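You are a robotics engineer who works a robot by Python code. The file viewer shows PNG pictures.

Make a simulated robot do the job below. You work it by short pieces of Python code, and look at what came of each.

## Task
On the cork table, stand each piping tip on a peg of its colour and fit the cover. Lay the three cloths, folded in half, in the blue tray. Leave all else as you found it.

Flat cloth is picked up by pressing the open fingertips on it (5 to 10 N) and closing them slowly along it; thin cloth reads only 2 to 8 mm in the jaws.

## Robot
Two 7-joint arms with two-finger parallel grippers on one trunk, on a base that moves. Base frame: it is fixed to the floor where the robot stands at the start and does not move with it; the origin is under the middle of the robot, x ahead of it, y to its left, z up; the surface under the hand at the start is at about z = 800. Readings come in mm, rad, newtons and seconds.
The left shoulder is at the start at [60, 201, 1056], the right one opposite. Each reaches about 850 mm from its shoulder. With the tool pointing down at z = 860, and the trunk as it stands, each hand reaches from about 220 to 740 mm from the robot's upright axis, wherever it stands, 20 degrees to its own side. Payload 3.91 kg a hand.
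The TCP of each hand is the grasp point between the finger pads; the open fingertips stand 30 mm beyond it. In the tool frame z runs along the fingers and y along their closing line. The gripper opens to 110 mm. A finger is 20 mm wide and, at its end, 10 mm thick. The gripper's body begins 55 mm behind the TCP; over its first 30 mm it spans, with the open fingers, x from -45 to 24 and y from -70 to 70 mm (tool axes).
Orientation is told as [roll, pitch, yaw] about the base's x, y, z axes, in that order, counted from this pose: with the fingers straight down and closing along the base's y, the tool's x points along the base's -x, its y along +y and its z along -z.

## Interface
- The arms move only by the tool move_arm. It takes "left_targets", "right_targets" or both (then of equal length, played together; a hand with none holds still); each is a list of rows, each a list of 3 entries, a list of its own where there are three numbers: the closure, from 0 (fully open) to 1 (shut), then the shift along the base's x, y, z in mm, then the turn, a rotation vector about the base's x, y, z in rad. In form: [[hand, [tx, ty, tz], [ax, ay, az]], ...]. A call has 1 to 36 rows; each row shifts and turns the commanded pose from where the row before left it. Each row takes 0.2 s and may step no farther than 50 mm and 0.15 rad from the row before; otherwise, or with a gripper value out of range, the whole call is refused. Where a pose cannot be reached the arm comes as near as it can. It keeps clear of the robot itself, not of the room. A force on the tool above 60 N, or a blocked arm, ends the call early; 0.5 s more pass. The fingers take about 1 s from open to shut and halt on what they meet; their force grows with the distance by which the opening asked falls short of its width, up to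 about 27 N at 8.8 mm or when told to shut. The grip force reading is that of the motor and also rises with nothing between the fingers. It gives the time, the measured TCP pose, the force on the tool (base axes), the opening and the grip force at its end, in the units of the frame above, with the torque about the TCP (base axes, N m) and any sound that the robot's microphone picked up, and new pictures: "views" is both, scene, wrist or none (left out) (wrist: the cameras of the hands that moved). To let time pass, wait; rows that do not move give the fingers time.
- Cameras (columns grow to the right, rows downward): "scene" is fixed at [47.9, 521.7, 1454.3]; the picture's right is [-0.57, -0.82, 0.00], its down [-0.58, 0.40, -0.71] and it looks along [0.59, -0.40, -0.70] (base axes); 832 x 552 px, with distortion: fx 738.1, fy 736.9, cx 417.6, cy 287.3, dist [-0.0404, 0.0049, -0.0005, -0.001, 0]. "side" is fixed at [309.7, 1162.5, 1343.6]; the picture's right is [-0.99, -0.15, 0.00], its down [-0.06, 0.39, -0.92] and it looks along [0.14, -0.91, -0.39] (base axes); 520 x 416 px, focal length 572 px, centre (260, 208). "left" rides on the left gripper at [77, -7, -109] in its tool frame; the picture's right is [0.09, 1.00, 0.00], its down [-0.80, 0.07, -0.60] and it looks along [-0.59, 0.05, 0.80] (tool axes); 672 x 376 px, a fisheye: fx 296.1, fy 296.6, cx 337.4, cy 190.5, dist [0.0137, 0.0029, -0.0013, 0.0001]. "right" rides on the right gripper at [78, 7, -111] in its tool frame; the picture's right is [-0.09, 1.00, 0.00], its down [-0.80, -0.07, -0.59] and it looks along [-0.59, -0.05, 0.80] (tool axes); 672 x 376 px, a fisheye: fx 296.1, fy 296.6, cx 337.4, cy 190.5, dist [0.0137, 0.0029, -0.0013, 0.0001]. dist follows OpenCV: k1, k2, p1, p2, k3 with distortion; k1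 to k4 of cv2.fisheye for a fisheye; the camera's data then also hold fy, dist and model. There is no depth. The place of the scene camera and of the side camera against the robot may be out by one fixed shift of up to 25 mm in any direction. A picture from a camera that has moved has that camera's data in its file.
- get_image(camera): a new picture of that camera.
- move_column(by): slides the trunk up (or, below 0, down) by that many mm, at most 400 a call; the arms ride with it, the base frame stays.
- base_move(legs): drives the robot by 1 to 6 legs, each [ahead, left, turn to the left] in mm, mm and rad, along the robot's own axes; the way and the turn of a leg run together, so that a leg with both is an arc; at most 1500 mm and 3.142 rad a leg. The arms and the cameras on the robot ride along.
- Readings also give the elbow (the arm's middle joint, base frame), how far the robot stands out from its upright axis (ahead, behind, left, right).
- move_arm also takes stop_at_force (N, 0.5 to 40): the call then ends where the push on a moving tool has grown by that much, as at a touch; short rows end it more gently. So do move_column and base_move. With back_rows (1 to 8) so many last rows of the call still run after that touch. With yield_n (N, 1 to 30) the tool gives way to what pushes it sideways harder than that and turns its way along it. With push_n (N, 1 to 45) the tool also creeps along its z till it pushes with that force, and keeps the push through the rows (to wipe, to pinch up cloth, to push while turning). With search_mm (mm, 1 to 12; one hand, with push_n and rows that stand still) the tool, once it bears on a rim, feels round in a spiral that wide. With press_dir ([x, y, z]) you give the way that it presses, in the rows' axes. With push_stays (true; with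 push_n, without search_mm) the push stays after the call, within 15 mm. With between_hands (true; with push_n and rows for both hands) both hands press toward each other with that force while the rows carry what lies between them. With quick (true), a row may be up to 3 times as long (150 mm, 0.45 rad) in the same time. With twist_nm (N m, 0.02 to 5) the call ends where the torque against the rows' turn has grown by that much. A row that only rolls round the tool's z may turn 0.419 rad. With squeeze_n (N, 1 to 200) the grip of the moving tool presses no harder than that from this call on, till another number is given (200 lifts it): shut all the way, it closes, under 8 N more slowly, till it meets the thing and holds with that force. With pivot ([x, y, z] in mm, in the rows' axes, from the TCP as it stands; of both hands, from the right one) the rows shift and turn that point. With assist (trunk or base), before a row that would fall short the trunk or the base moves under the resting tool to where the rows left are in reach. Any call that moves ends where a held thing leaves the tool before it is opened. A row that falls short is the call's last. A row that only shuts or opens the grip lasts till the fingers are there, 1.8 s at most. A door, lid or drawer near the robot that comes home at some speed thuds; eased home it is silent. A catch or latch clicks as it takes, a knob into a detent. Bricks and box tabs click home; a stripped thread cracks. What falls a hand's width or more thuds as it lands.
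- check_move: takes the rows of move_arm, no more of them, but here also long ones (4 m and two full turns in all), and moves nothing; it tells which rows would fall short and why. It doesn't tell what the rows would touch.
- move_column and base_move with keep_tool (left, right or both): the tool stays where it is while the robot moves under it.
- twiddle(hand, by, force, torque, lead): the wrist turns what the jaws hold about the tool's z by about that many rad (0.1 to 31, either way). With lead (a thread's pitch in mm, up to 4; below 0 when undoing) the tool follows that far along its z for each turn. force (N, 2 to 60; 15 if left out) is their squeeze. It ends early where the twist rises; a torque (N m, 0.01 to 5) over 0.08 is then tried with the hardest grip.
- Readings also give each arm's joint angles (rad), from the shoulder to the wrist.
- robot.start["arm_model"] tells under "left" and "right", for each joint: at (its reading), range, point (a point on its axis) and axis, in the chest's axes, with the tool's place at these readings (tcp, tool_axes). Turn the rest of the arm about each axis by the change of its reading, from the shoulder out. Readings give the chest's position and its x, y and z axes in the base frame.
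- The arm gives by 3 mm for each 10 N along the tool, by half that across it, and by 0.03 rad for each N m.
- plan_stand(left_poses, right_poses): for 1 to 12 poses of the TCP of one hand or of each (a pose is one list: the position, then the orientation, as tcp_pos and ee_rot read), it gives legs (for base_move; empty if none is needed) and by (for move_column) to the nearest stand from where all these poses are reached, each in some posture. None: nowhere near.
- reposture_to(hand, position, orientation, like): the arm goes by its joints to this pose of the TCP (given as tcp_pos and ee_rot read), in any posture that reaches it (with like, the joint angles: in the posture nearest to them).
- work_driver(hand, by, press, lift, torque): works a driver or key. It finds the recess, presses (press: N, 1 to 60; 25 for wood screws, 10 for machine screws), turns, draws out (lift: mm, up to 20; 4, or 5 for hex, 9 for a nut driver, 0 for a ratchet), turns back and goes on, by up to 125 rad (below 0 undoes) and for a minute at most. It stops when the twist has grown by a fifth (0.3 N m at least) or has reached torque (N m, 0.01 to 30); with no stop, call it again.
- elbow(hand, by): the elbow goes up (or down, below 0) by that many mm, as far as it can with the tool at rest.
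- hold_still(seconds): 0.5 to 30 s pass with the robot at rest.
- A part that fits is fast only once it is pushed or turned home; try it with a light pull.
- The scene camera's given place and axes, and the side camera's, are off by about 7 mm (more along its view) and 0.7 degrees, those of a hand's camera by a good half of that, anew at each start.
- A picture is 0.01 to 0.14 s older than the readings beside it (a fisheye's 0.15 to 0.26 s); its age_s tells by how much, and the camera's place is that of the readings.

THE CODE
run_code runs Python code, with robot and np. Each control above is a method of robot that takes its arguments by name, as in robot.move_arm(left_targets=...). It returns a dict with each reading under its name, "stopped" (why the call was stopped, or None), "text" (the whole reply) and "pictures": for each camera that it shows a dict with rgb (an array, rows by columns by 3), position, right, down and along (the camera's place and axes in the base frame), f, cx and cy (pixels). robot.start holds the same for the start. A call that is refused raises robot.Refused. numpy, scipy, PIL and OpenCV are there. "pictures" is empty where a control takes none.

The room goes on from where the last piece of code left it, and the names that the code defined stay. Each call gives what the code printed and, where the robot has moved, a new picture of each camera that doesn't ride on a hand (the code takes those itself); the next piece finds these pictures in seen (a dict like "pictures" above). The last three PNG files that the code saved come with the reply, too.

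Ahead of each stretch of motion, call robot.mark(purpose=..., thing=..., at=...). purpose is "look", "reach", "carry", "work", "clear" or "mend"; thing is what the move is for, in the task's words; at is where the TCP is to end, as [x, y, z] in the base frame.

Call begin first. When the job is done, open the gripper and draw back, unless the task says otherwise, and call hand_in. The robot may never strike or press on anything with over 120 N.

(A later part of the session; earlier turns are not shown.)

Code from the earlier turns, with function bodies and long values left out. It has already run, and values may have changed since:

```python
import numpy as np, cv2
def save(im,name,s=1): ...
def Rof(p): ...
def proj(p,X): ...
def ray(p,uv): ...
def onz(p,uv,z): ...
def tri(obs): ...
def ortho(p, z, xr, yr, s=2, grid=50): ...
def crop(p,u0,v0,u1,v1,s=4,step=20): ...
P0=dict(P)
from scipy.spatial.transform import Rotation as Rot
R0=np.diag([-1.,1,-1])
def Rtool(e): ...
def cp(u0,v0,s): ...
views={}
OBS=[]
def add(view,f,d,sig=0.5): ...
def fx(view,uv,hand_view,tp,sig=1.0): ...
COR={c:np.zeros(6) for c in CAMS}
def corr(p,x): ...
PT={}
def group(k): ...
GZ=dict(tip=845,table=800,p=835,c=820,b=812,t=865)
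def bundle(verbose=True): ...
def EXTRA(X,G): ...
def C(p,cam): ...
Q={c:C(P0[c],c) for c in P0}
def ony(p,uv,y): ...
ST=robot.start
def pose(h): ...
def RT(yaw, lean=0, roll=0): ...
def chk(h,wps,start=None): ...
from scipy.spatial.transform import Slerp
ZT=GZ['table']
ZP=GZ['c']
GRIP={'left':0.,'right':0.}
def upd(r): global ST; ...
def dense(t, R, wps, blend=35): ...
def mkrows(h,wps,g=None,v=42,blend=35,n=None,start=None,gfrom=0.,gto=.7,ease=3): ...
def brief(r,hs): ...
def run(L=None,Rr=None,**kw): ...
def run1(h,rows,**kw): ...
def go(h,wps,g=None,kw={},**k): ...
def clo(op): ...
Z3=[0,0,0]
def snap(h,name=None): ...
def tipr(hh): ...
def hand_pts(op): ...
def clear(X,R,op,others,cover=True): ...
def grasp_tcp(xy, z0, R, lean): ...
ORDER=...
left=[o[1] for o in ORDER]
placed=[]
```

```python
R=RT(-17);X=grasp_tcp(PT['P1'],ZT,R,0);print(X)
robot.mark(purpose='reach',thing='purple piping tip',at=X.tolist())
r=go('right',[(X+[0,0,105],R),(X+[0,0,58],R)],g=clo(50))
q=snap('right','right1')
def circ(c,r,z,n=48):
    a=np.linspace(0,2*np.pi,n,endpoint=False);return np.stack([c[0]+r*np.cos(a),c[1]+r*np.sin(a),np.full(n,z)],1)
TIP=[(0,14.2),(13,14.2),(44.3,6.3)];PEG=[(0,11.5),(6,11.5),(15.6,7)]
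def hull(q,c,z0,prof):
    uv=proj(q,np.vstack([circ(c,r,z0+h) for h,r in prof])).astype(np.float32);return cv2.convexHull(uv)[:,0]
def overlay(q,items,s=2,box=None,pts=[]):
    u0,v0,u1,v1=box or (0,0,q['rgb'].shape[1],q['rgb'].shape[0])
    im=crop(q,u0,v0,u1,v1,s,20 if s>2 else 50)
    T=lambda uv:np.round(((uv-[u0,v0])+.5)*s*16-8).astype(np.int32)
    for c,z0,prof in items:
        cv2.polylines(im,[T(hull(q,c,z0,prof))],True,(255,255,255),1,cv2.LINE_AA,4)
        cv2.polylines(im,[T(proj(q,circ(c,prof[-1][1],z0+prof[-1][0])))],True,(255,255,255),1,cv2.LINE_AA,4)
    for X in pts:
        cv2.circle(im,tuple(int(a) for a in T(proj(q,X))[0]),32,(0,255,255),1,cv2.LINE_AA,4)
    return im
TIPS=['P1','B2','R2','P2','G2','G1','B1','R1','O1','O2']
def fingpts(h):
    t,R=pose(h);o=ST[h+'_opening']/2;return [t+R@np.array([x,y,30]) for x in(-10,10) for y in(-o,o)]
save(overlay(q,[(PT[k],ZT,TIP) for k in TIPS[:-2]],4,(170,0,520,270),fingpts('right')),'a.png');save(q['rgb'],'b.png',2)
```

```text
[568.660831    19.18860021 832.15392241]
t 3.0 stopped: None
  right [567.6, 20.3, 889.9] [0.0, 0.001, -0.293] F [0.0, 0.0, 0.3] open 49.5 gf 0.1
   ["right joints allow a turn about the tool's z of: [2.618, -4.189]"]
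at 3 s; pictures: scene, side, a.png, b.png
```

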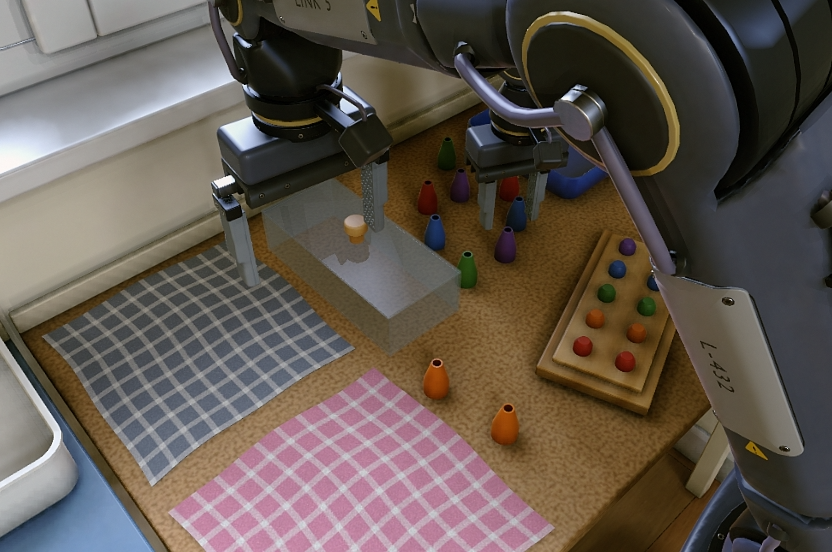

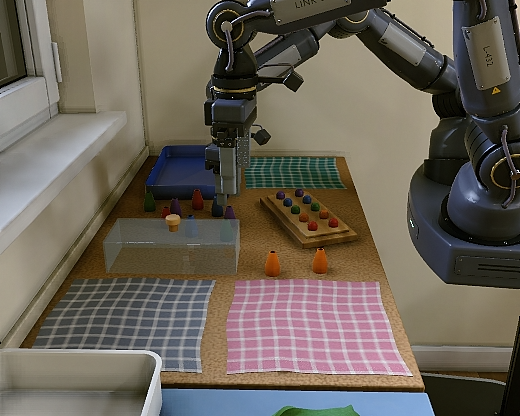

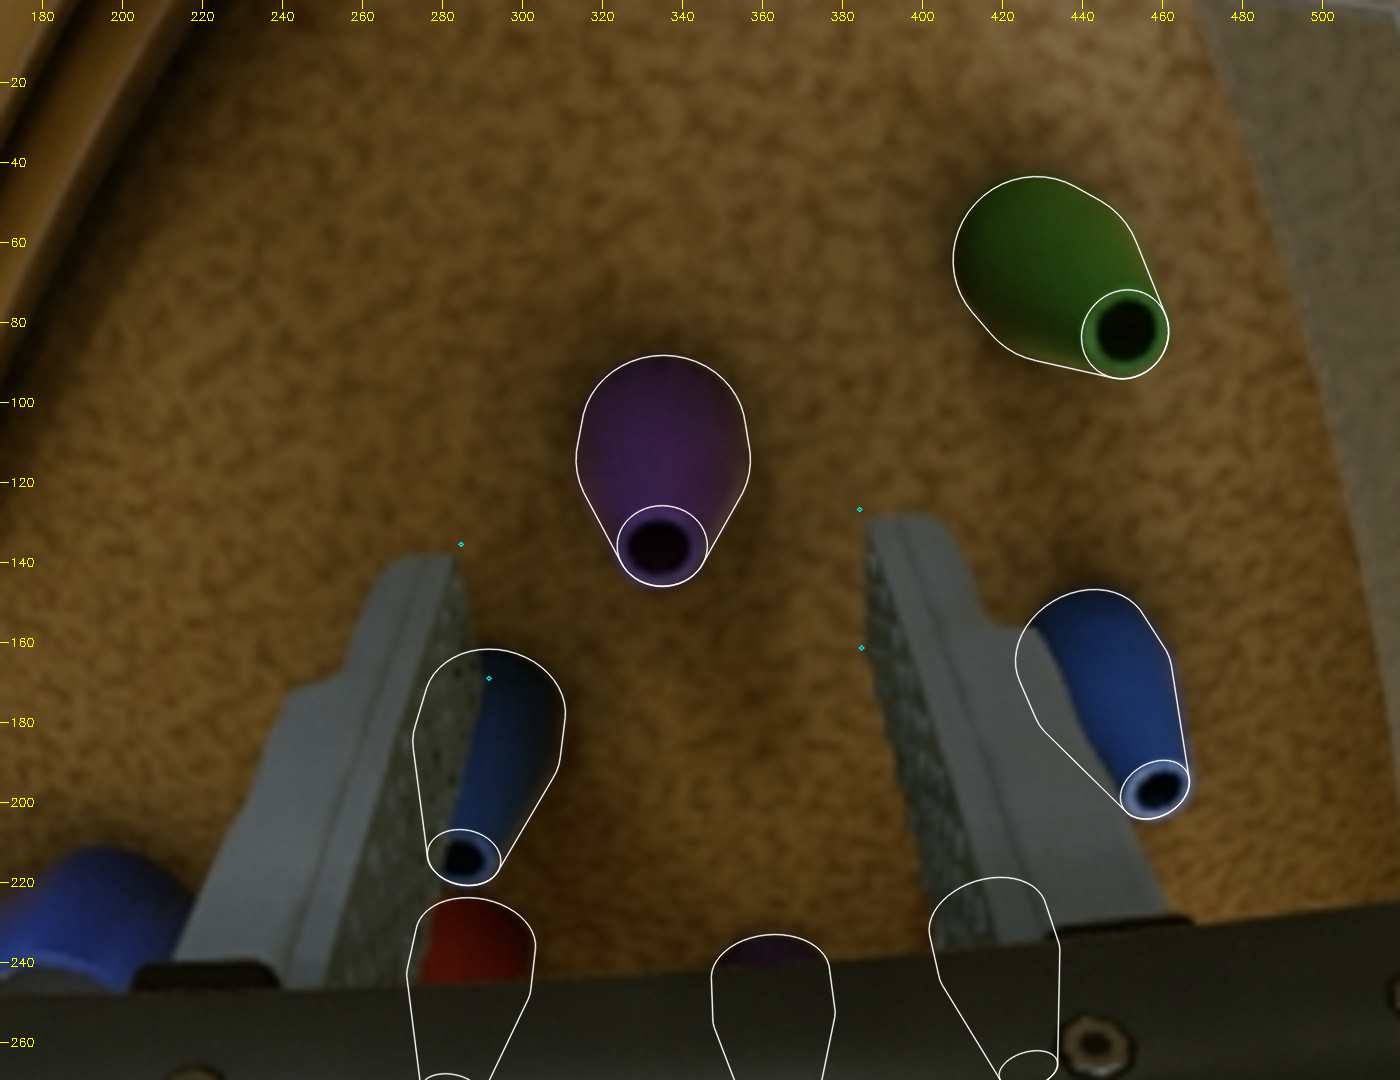

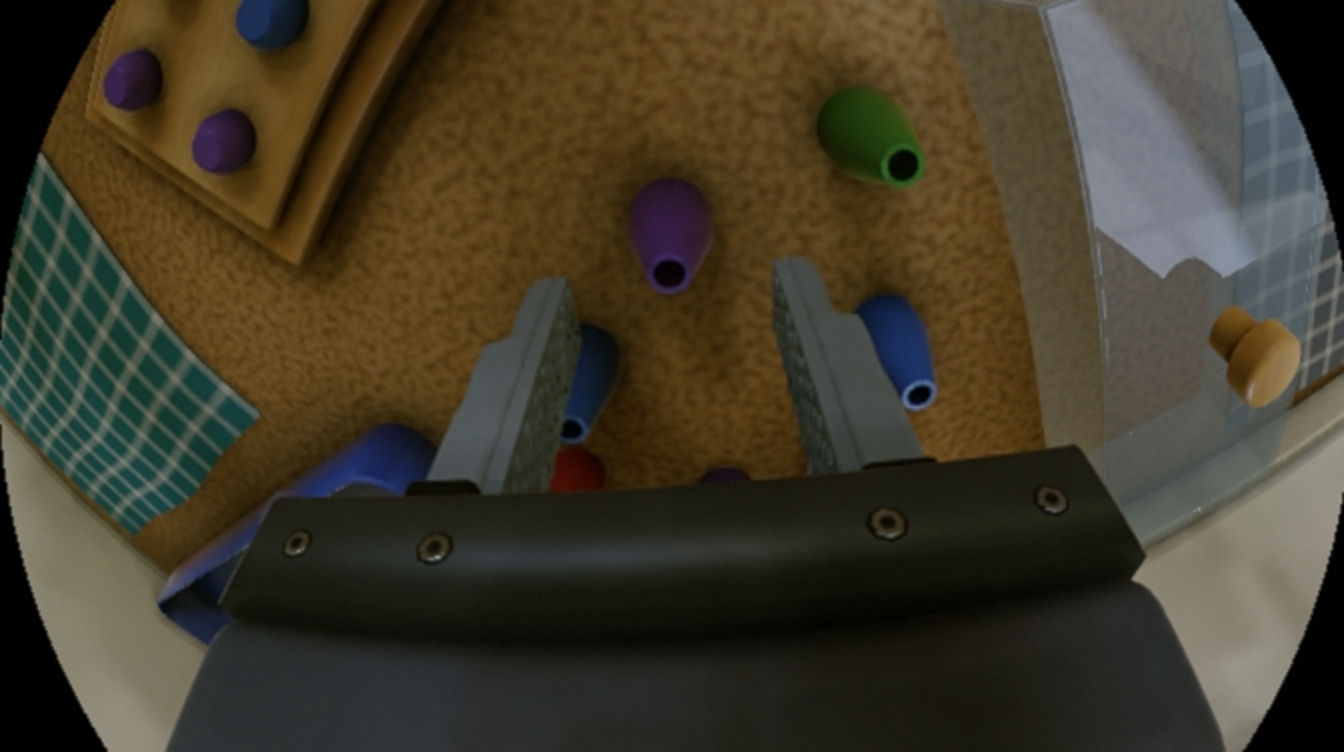

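```python
add('right1',cp(170,0,4),dict(P1=(660,547),G1=(1126,330),B1=(1157,790),B2=(463,859)),.3)
add('right1',cp(0,0,2),dict(cPa=(272,228),cPb=(85,113),bPa=(298,265),greenFL=(261,414),greenFR=(133,533),tNR=(1043,8)),.9)
SD=bundle();ZT=GZ['table'];ZP=GZ['c']
print({k:PT[k].round(1) for k in TIPS})
def grip(h,n=12):
    r=run1(h,[[1,Z3,Z3]],squeeze_n=n);return r
R=RT(-17);X=grasp_tcp(PT['P1'],ZT,R,0)
go('right',[(X,R)],v=22,kw={})
grip('right')
qg=snap('right')
save(overlay(qg,[(PT['P1'],ZT,TIP)],4,(220,40,460,260)),'a.png')
```

```text
cost 49.75283438182612 362
scene [-0.7  3.6 11.6  3.1 -6.2 -0.9] [2.1 1.8 1.7 2.2 2.5 2.3]
side [-7.5  4.  14.4  1.1  1.9 -2.5] [2.4 2.  3.2 1.7 2.1 2.1]
left [ -1.7   0.4 -10.   -3.    2.6  -2.1] [0.6 0.7 0.8 3.3 2.5 2.3]
right [-0.7 -0.4 11.5  5.9 -1.2 -8.2] [0.5 0.5 0.6 3.  2.3 2.1]
{'tip': np.float64(843.9), 'table': np.float64(799.8), 'p': np.float64(838.0), 'c': np.float64(822.9), 'b': np.float64(814.5), 't': np.float64(862.9)} [0.7 1.  0.9 0.9 1.  0.9]
scene0 rms 0.28 []
side0 rms 0.38 [('tNL', [-1.5, -0.2]), ('tFR', [1.6, -0.3])]
left0 rms 0.23 []
right0 rms 0.37 [('greyNL', [0.2, -1.4])]
right1 rms 0.95 [('cPb', [3.8, -1.4])]
{'P1': array([568.2,  19.5, 843.8]), 'B2': array([608.4, -33.1, 843.9]), 'R2': array([664.6, -67.8, 843.9]), 'P2': array([701.5,  -7.8, 844. ]), 'G2': array([774.1, -38.6, 844. ]), 'G1': array([560.4,  89.3, 843.9]), 'B1': array([639.7,  80.1, 843.9]), 'R1': array([704.8,  45.3, 844. ]), 'O1': array([444.6, 219.3, 844. ]), 'O2': array([357.2, 194.9, 843.9])}
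t 4.4 stopped: None
  right [567.4, 18.7, 832.7] [-0.002, 0.001, -0.293] F [-0.9, -0.3, 0.7] open 49.5 gf 0.0
   ["right joints allow a turn about the tool's z of: [2.618, -4.189]"]
t 6.1 stopped: None
  right [569.3, 18.7, 833.8] [-0.001, 0.002, -0.304] F [-0.9, 0.1, 0.5] open 27.4 gf 10.4
   ["right joints allow a turn about the tool's z of: [2.618, -4.189]"]
at 6 s; pictures: scene, side, a.png
```

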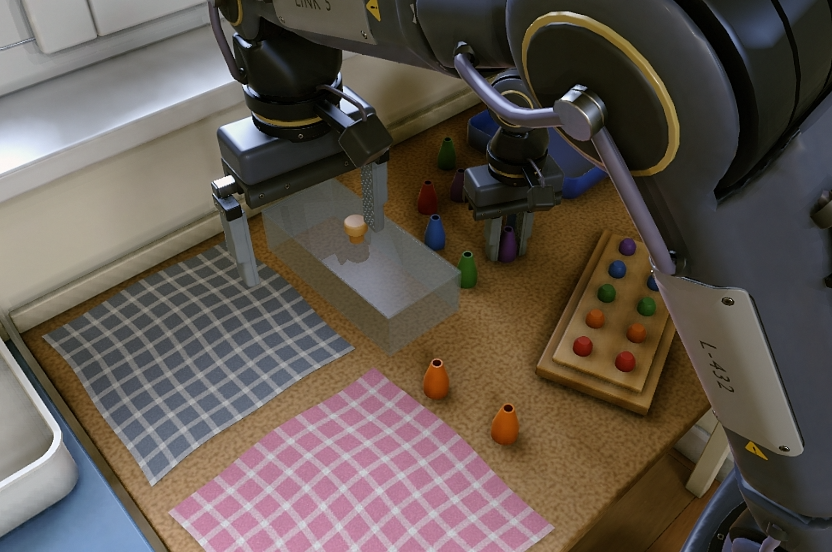

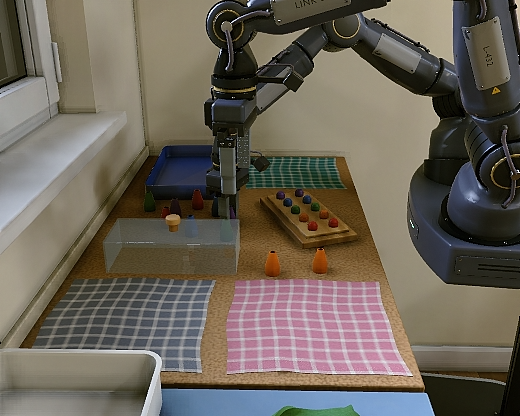

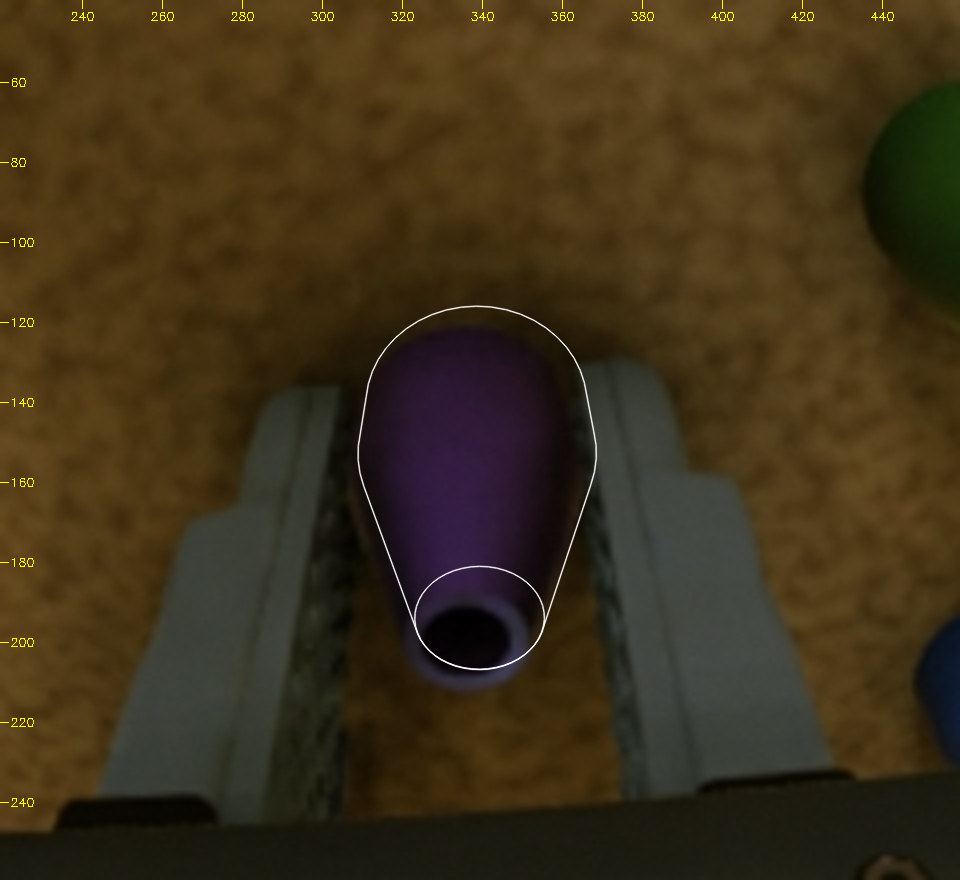

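```python
OBS[:]=[o for o in OBS if not(o[0]=='right1' and o[1]=='cPb')]
# camera in tool frame (nominal)
CT={}
for h in('left','right'):
    v=views[h+'0'];CT[h]=(v['R'].T@(v['p']['position']-v['t']),Rof(v['p'])@v['R']);print(CT[h])
v=views['right1'];print(v['R'].T@(v['p']['position']-v['t']),Rof(v['p'])@v['R'])
EST={'left':[np.array(robot.start['left_tcp_pos']),Rtool(robot.start['left_ee_rot']),1],
     'right':[np.array([568.55,18.8,833.35]),Rtool([-0.001,0.001,-0.2975]),4]}
def pose(h): return EST[h][0].copy(),EST[h][1].copy()
def fuse(h,r,reset=False,nmax=6):
    t=np.array(r[h+'_tcp_pos']);R=Rtool(r[h+'_ee_rot']);e=EST[h]
    d=t-e[0];dr=Rot.from_matrix(R@e[1].T).as_rotvec()
    if reset or np.linalg.norm(d)>4 or np.linalg.norm(dr)>.03:
        print('  (pose of',h,'taken from the reading; off by',d.round(1),dr.round(3),')');EST[h]=[t,R,1];return
    n=min(e[2]+1,nmax);EST[h]=[e[0]+d/n,Rot.from_rotvec(dr/n).as_matrix()@e[1],n]
def brief(r,hs):
    print('t',r['time'],'stopped:',r['stopped'])
    for h in hs: print(' ',h,r[h+'_tcp_pos'],r[h+'_ee_rot'],'est',EST[h][0].round(1),'F',r[h+'_ft_force'],'open',r[h+'_opening'],'gf',r[h+'_grip_force'])
    ex=[l for l in r['text'].split('\n') if not l.startswith(('left_','right_','time','trunk travel','robot x','stands out','chest','left joints allow','right joints allow'))]
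    if ex: print('  ',ex)
def run(L=None,Rr=None,**kw):
    a={};hs=[]
    if L: a['left_targets']=L;hs.append('left')
    if Rr: a['right_targets']=Rr;hs.append('right')
    r=upd(robot.move_arm(**a,**kw))
    for h in hs:
        for row in a[h+'_targets']:
            EST[h][0]=EST[h][0]+np.array(row[1]);EST[h][1]=Rot.from_rotvec(row[2]).as_matrix()@EST[h][1]
        GRIP[h]=a[h+'_targets'][-1][0]
        fuse(h,r,reset=bool(r['stopped']) or 'push_n' in kw)
    brief(r,hs);return r
def snap(h,name=None):
    p=dict(robot.get_image(camera=h)['pictures'][h])
    if h in('left','right'):
        t,R=pose(h);p['position']=t+R@CT[h][0];p['right'],p['down'],p['along']=CT[h][1]@R.T
    if name:
        views[name]=dict(p=p,cam=h)
        if h in('left','right'): views[name].update(t=t,R=R)
    return C(p,h)
def mouth(q,X,rad=12):
    # centre of the dark mouth near the projection of X
    u,v=proj(q,X)[0];im=q['rgb'].astype(float).max(2);im=cv2.GaussianBlur(im,(0,0),.7)
    rp=np.linalg.norm(proj(q,np.array(X)+4.3*q['right'])[0]-[u,v])
    best=None;yy,xx=np.mgrid[0:im.shape[0],0:im.shape[1]]
    k=int(rp*1.6)+2;gy,gx=np.mgrid[-k:k+1,-k:k+1];rr=np.hypot(gx,gy)
    ker=-1.0*(rr<rp*.75)/(rr<rp*.75).sum()+1.0*((rr>rp*1.0)&(rr<rp*1.35))/((rr>rp*1.0)&(rr<rp*1.35)).sum()
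    sc=cv2.filter2D(np.log(im+8),-1,ker);sc[np.hypot(xx-u,yy-v)>rad]=-9
    j,i=np.unravel_index(sc.argmax(),sc.shape)
    d=np.hypot(xx-i,yy-j);lo=np.median(im[d<rp*.5]);hi=np.percentile(im[(d>rp)&(d<rp*1.4)],40)
    m=((im<(lo+hi)/2)&(d<rp*1.35)).astype(np.uint8);n,lab=cv2.connectedComponents(m);m=lab==lab[j,i]
    return np.array([xx[m].mean(),yy[m].mean()])
qg=snap('right');t,R=pose('right')
uv=mouth(qg,PT['P1']);Xm=onz(qg,uv,GZ['tip'])[0];print(uv,Xm,'in tool',R.T@(Xm-t))
HELD=R.T@(np.array([Xm[0],Xm[1],ZT])-t)   # foot of the tip in the tool frame
print(HELD)
def carry_wps(h,pg,Rn,held,hov=24):
    t,R=pose(h);X=np.array([*PT[pg][:2],ZP])-Rn@held
    foot=(t+R@held)[2];up=t+[0,0,892-foot];top=X+[0,0,892-ZP]
    return X,[(up,R),(top,Rn),(X+[0,0,hov],Rn)]
X,w=carry_wps('right','pPb',RT(-17),HELD)
robot.mark(purpose='carry',thing='purple piping tip',at=X.tolist())
go('right',w,blend=25)
q=snap('right','right2')
PEGS=['p'+c+r for c in 'ROGBP' for r in 'ab']
t,R=pose('right');ft=t+R@HELD
save(overlay(q,[(PT[k],ZP,PEG) for k in PEGS]+[(ft,ft[2],TIP)],3,(170,0,620,270)),'a.png')
```

```text
(array([  77.52190659,   -5.42269726, -108.14517258]), array([[ 0.08810138,  0.9960886 ,  0.00137621],
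       [-0.7998817 ,  0.07149896, -0.59590095],
       [-0.59365912,  0.05140797,  0.80311429]]))
(array([  78.40986083,    8.20981758, -109.81349015]), array([[-0.08820066,  0.99609889,  0.0016079 ],
       [-0.8015066 , -0.07010616, -0.59387221],
       [-0.5915049 , -0.05360458,  0.8045557 ]]))
[  78.71347       8.14475107 -111.1213421 ] [[-0.08913148  0.99599072  0.00051087]
 [-0.79932794 -0.0710911  -0.59679963]
 [-0.59439367 -0.05364182  0.80240601]]
[335.55555556 199.52430556] [567.60678785  18.99374806 843.94419106] in tool [  0.96916627  -0.10184069 -10.59313065]
[ 0.92497318 -0.05764762 33.59992296]
t 8.7 stopped: None
  right [424.9, -118.6, 881.2] [0.001, 0.002, -0.304] est [ 427.  -117.8  880.6] F [-0.1, 0.8, 0.1] open 27.4 gf 10.1
at 9 s; pictures: scene, side, a.png
```

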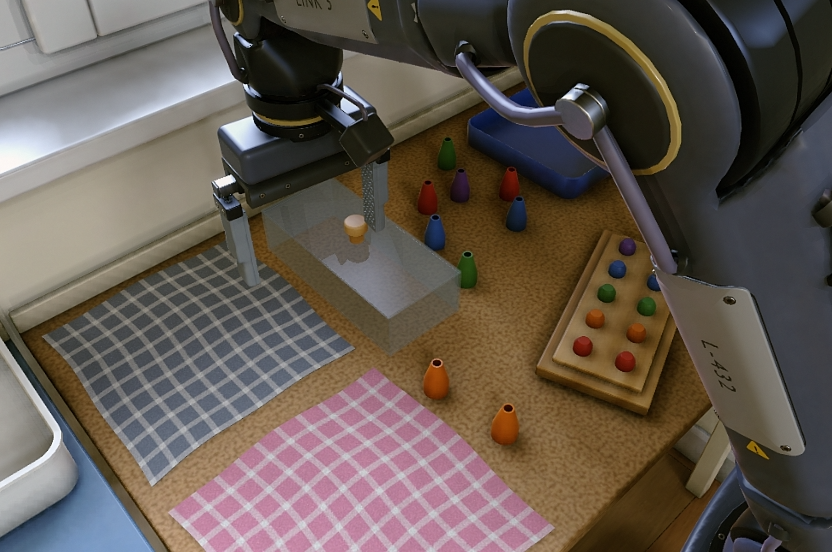

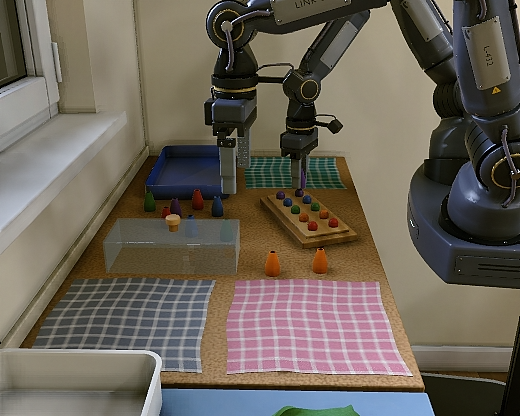

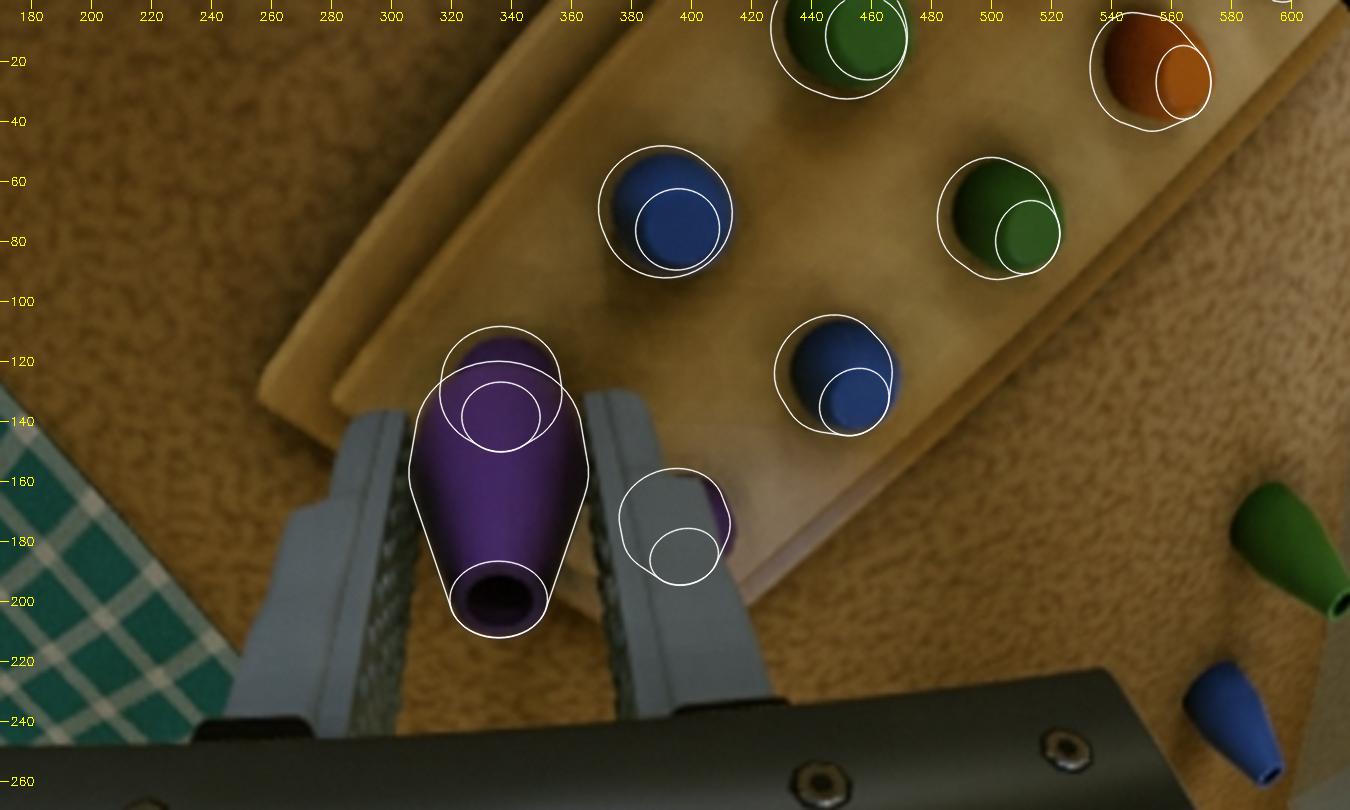

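```python
PEG=[(0,10.3),(6,10.3),(15.1,6.3)]
def lower(h,X,f=5):
    t,R=pose(h);d=X-t
    fr=np.diff([0,.22,.44,.64,.80,.91,.97,1.0])
    lat=np.array([1,0,0,0,0,0,0.])
    rows=[[1,[d[0]*l,d[1]*l,d[2]*a],Z3] for a,l in zip(fr,lat)]
    return run1(h,rows,stop_at_force=f)
r=lower('right',X+[0,0.4,0])
q=snap('right');t,R=pose('right');ft=t+R@HELD
save(overlay(q,[(PT[k],ZP,PEG) for k in PEGS]+[(ft,ft[2],TIP)],3,(170,0,620,270)),'a.png')
```

```text
t 10.3 stopped: None
  right [427.9, -118.0, 858.5] [-0.001, 0.0, -0.305] est [ 427.6 -117.3  856.8] F [0.7, -0.1, 2.1] open 27.4 gf 10.4
at 10 s; pictures: scene, side, a.png
```

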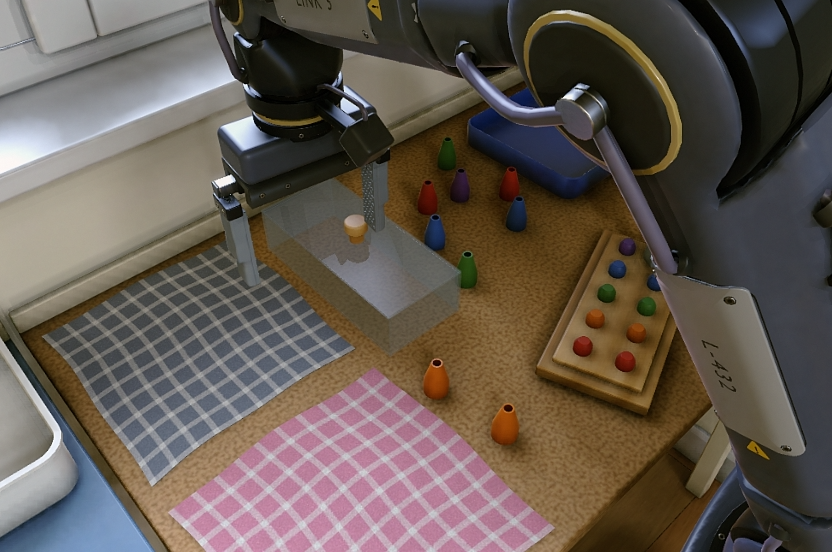

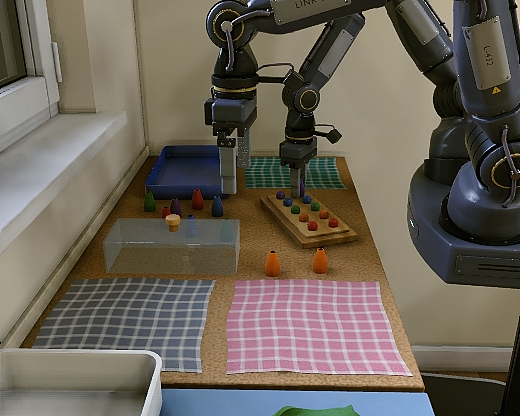

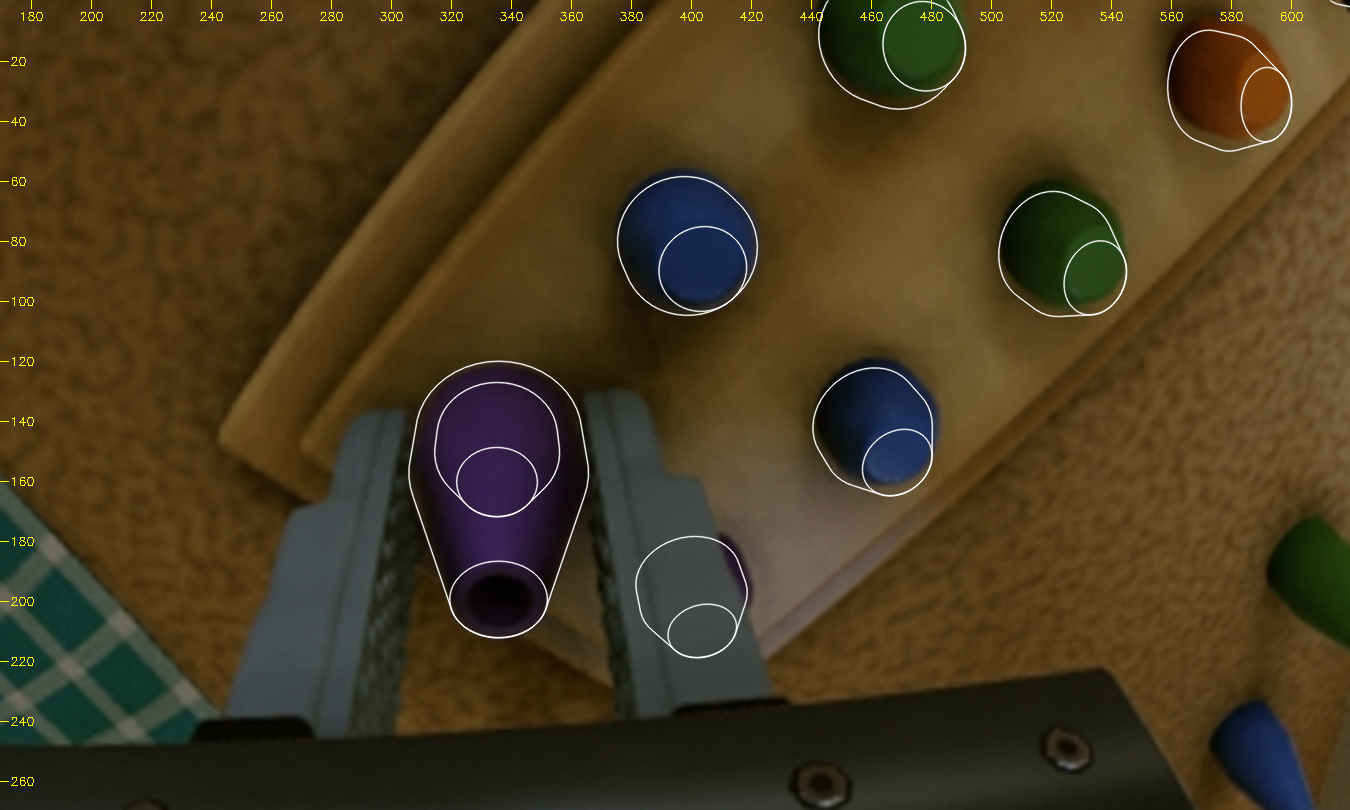

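```python
ONPEG={}
def release(h,thing,op=36):
    t,R=pose(h);robot.mark(purpose='clear',thing=thing,at=t.tolist())
    return run1(h,[[clo(op),Z3,Z3]])
NAME=dict(P='purple piping tip',B='blue piping tip',R='red piping tip',G='green piping tip',O='orange piping tip')
def fetch(h,tp,yaw,lean=0,op=46,stop=0,first=None):
    t,R=pose(h);Rn=RT(yaw,lean);X=grasp_tcp(PT[tp],ZT,Rn,lean)
    robot.mark(purpose='reach',thing=NAME[tp[0]],at=X.tolist())
    w=(first if first is not None else [(np.array([t[0],t[1],t[2]+66]),R)])+[(X+[0,0,80],Rn),(X+[0,0,stop],Rn)]
    c=chk(h,w);assert c.get('every row is in reach',False) or c['text']=='every row is in reach',c['text']
    r=go(h,w,g=clo(op),blend=25,gfrom=.2,gto=.6)
    assert not r['stopped'];return X
def take(h,tp):
    global HELD
    r=grip(h);assert 24<r[h+'_opening']<31,r[h+'_opening']
    q=snap(h);t,R=pose(h)
    uv=mouth(q,PT[tp]);Xm=onz(q,uv,GZ['tip'])[0]
    HELD=R.T@(np.array([Xm[0],Xm[1],ZT])-t);print('mouth',uv.round(1),Xm.round(1),'expected',PT[tp].round(1),'held',HELD.round(1))
    save(overlay(q,[(Xm,ZT,TIP)],3,(220,40,460,260)),'g.png')
def show(h,name='a.png',held=True):
    q=snap(h);t,R=pose(h);ft=t+R@HELD
    it=[(PT[k],ZP,TIP if k in ONPEG else PEG) for k in PEGS]+([(ft,ft[2],TIP)] if held else [])
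    save(overlay(q,it,2.5,(60,0,620,270)),name);return q
def bring(h,tp,pg,yaw,lean=0):
    global XP
    XP,w=carry_wps(h,pg,RT(yaw,lean),HELD);XP=XP+[0,0,.5]
    c=chk(h,w+[(XP,w[-1][1])]);assert c['text']=='every row is in reach',c['text']
    robot.mark(purpose='carry',thing=NAME[tp[0]],at=XP.tolist())
    r=go(h,w,blend=25);assert not r['stopped']
    return show(h)
release('right','purple piping tip');ONPEG['pPb']='P1'
fetch('right','B2',-22)
take('right','B2')
q=bring('right','B2','pBb',-17)
```

```text
t 11.2 stopped: None
  right [427.6, -119.1, 857.6] [-0.001, 0.001, -0.298] est [ 427.6 -117.6  856.9] F [-0.3, -0.1, 0.0] open 36.2 gf 0.1
t 13.8 stopped: None
  right [610.4, -34.4, 831.5] [0.002, -0.002, -0.382] est [608.7 -33.3 833. ] F [1.1, 0.3, 0.0] open 46.3 gf 0.1
t 15.6 stopped: None
  right [610.2, -34.4, 832.0] [-0.005, 0.001, -0.384] est [609.  -33.5 832.8] F [-0.7, 0.0, 1.8] open 27.6 gf 9.8
mouth [335.3 200.1] [607.9 -33.2 843.9] expected [608.4 -33.1 843.9] held [ 1.1 -0.2 33. ]
t 18.1 stopped: None
  right [405.3, -79.6, 881.0] [-0.001, 0.001, -0.296] est [406.3 -77.7 880.1] F [-0.6, 0.4, -0.6] open 27.6 gf 10.2
at 18 s; pictures: scene, side, g.png, a.png
```

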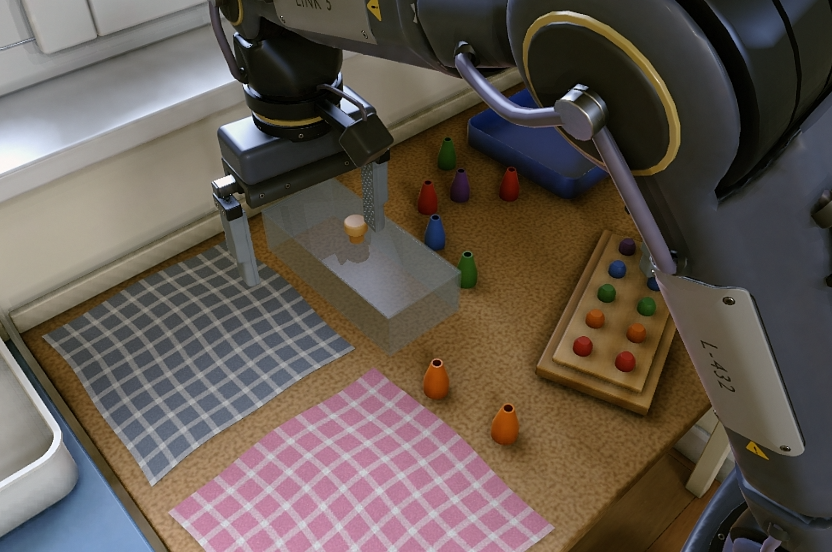

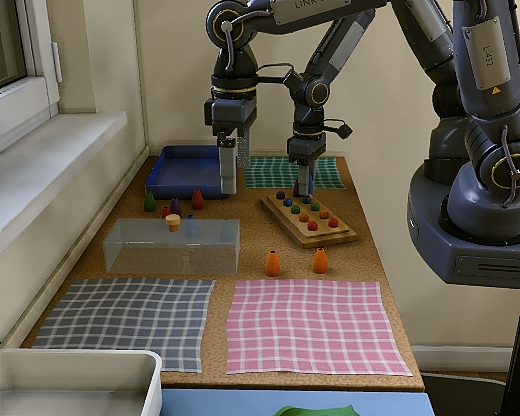

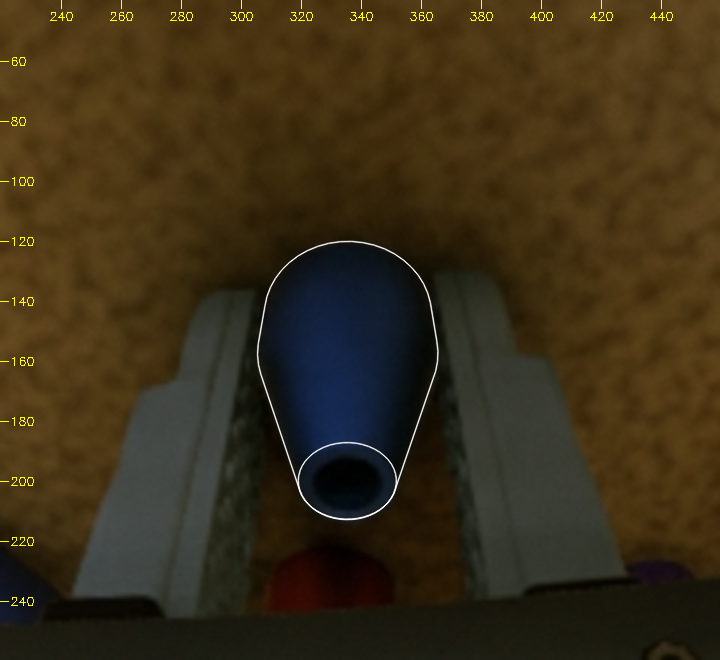

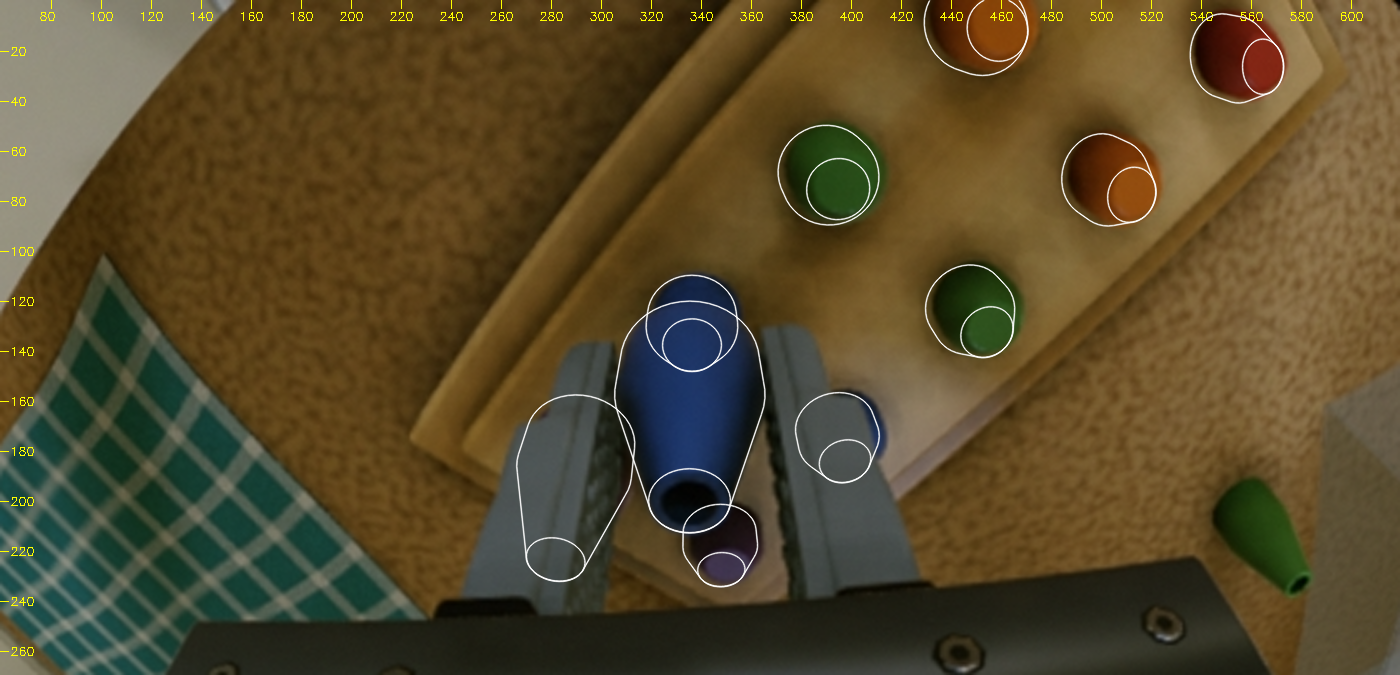

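```python
def seat(h,tp,pg,d=(0,0,0)):
    r=lower(h,XP+np.array(d))
    t,R=pose(h);foot=(t+R@HELD)[2];print('foot over plinth',round(foot-ZP,1))
    assert foot-ZP<3
    release(h,NAME[tp[0]]);ONPEG[pg]=tp
seat('right','B2','pBb',(0,.6,0))
fetch('right','R2',-52,op=44)
take('right','R2')
q=bring('right','R2','pRb',-17)
```

```text
t 19.9 stopped: None
  right [406.4, -77.0, 857.0] [-0.001, 0.001, -0.296] est [406.5 -76.8 856.5] F [-0.5, 0.0, 0.0] open 27.6 gf 9.8
foot over plinth 0.6
t 20.8 stopped: None
  right [406.1, -77.3, 856.7] [0.004, -0.001, -0.296] est [406.4 -76.9 856.5] F [-0.1, 0.3, 0.3] open 37.6 gf 0.1
t 23.6 stopped: None
  right [665.0, -66.6, 830.0] [-0.001, -0.007, -0.904] est [664.7 -67.6 832.7] F [-0.4, -0.1, 0.6] open 43.5 gf 0.1
t 25.1 stopped: None
  right [663.7, -67.8, 830.8] [-0.001, -0.006, -0.913] est [664.5 -67.6 832.4] F [0.9, -0.5, 0.3] open 27.5 gf 10.3
mouth [335.4 202.8] [664.3 -67.6 843.9] expected [664.6 -67.8 843.9] held [ 0.2 -0.2 32.6]
t 28.3 stopped: None
  right [341.4, 42.7, 879.4] [0.001, -0.001, -0.299] est [341.1  43.2 879.5] F [0.5, 0.2, 0.1] open 27.3 gf 10.2
at 28 s; pictures: scene, side, g.png, a.png
```

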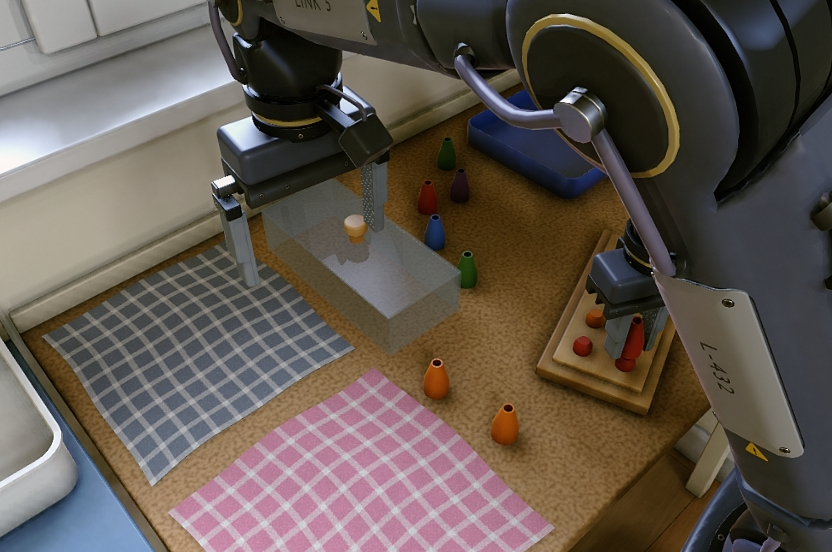

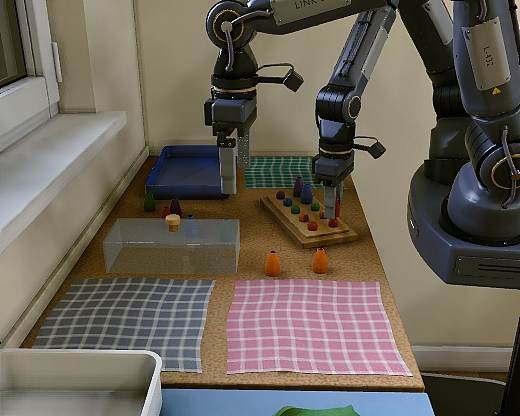

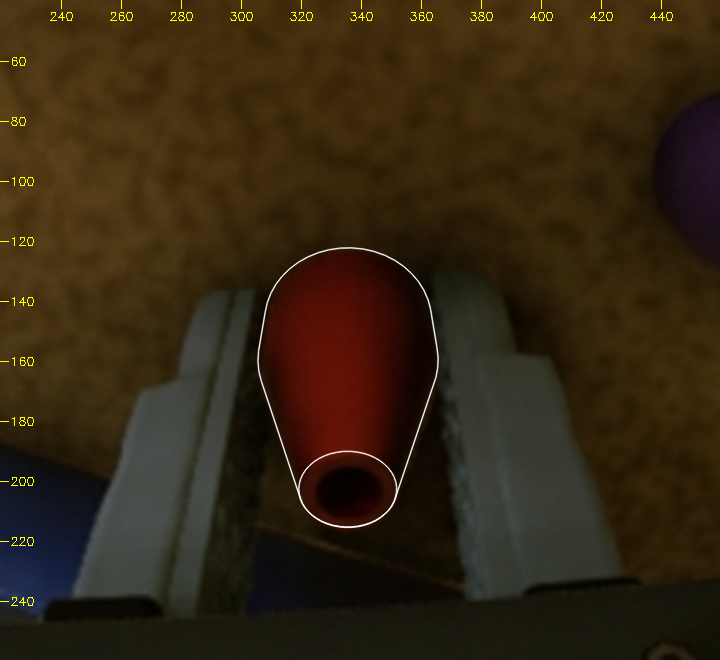

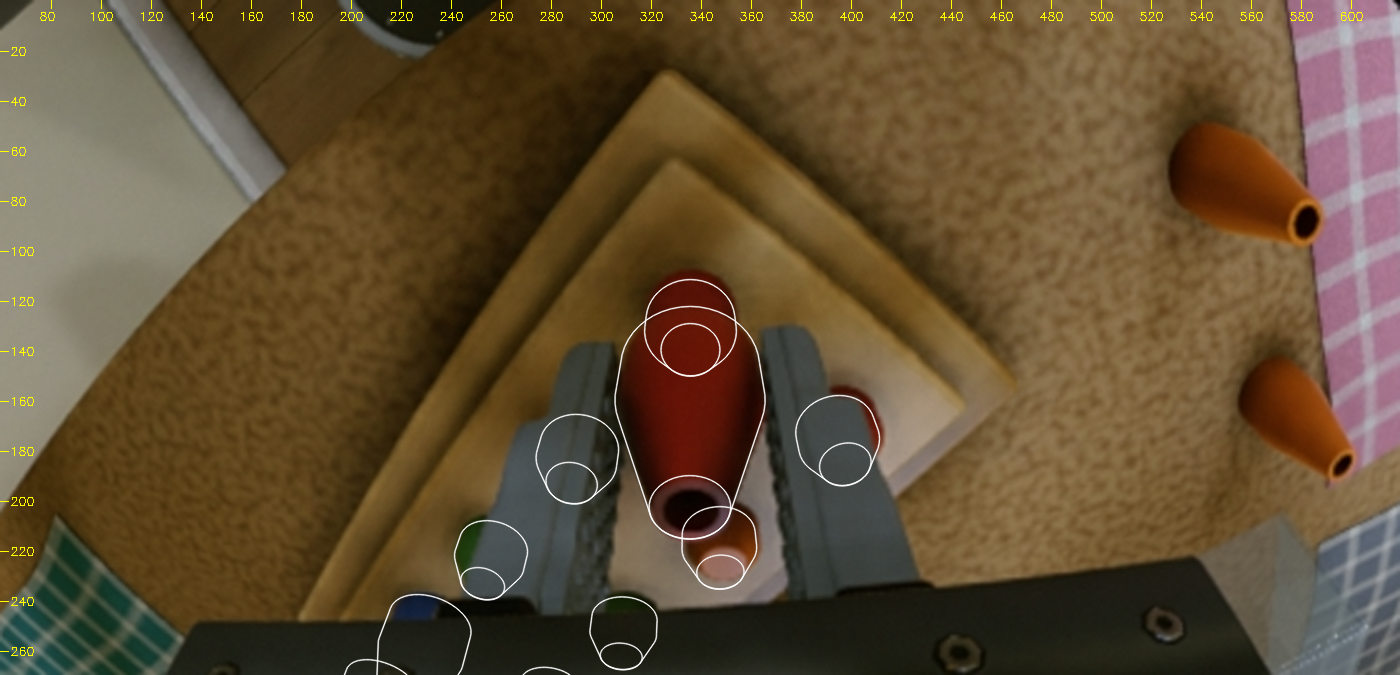

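```python
seat('right','R2','pRb',(-.8,.4,-1.0))
fetch('right','P2',42,lean=15,op=46,stop=1.5)
take('right','P2')
q=bring('right','P2','pPa',28,lean=15)
```

```text
t 30.2 stopped: None
  right [339.5, 44.8, 856.4] [0.001, -0.001, -0.299] est [340.2  43.9 855.2] F [-0.1, 0.1, 1.8] open 27.3 gf 10.4
foot over plinth -0.3
t 30.9 stopped: None
  right [339.8, 44.5, 855.8] [0.0, -0.001, -0.299] est [340.1  44.  855.3] F [-0.9, 0.5, 0.1] open 36.2 gf 0.0
t 34.4 stopped: None
  right [700.9, -11.4, 836.6] [0.002, -0.259, 0.732] est [697.9 -11.6 836.4] F [-0.1, -0.7, -0.2] open 46.4 gf 0.0
t 36.3 stopped: None
  right [700.6, -11.3, 836.9] [0.006, -0.262, 0.728] est [698.3 -11.5 836.5] F [-0.1, -0.2, -1.0] open 27.5 gf 10.3
mouth [337.6 205.1] [700.9  -9.1 843.9] expected [701.5  -7.8 844. ] held [ 6.   0.  36.4]
t 39.1 stopped: None
  right [466.5, -96.4, 884.6] [0.004, -0.262, 0.487] est [466.1 -96.8 883.7] F [0.1, -0.6, 0.9] open 27.5 gf 10.7
at 39 s; pictures: scene, side, g.png, a.png
```

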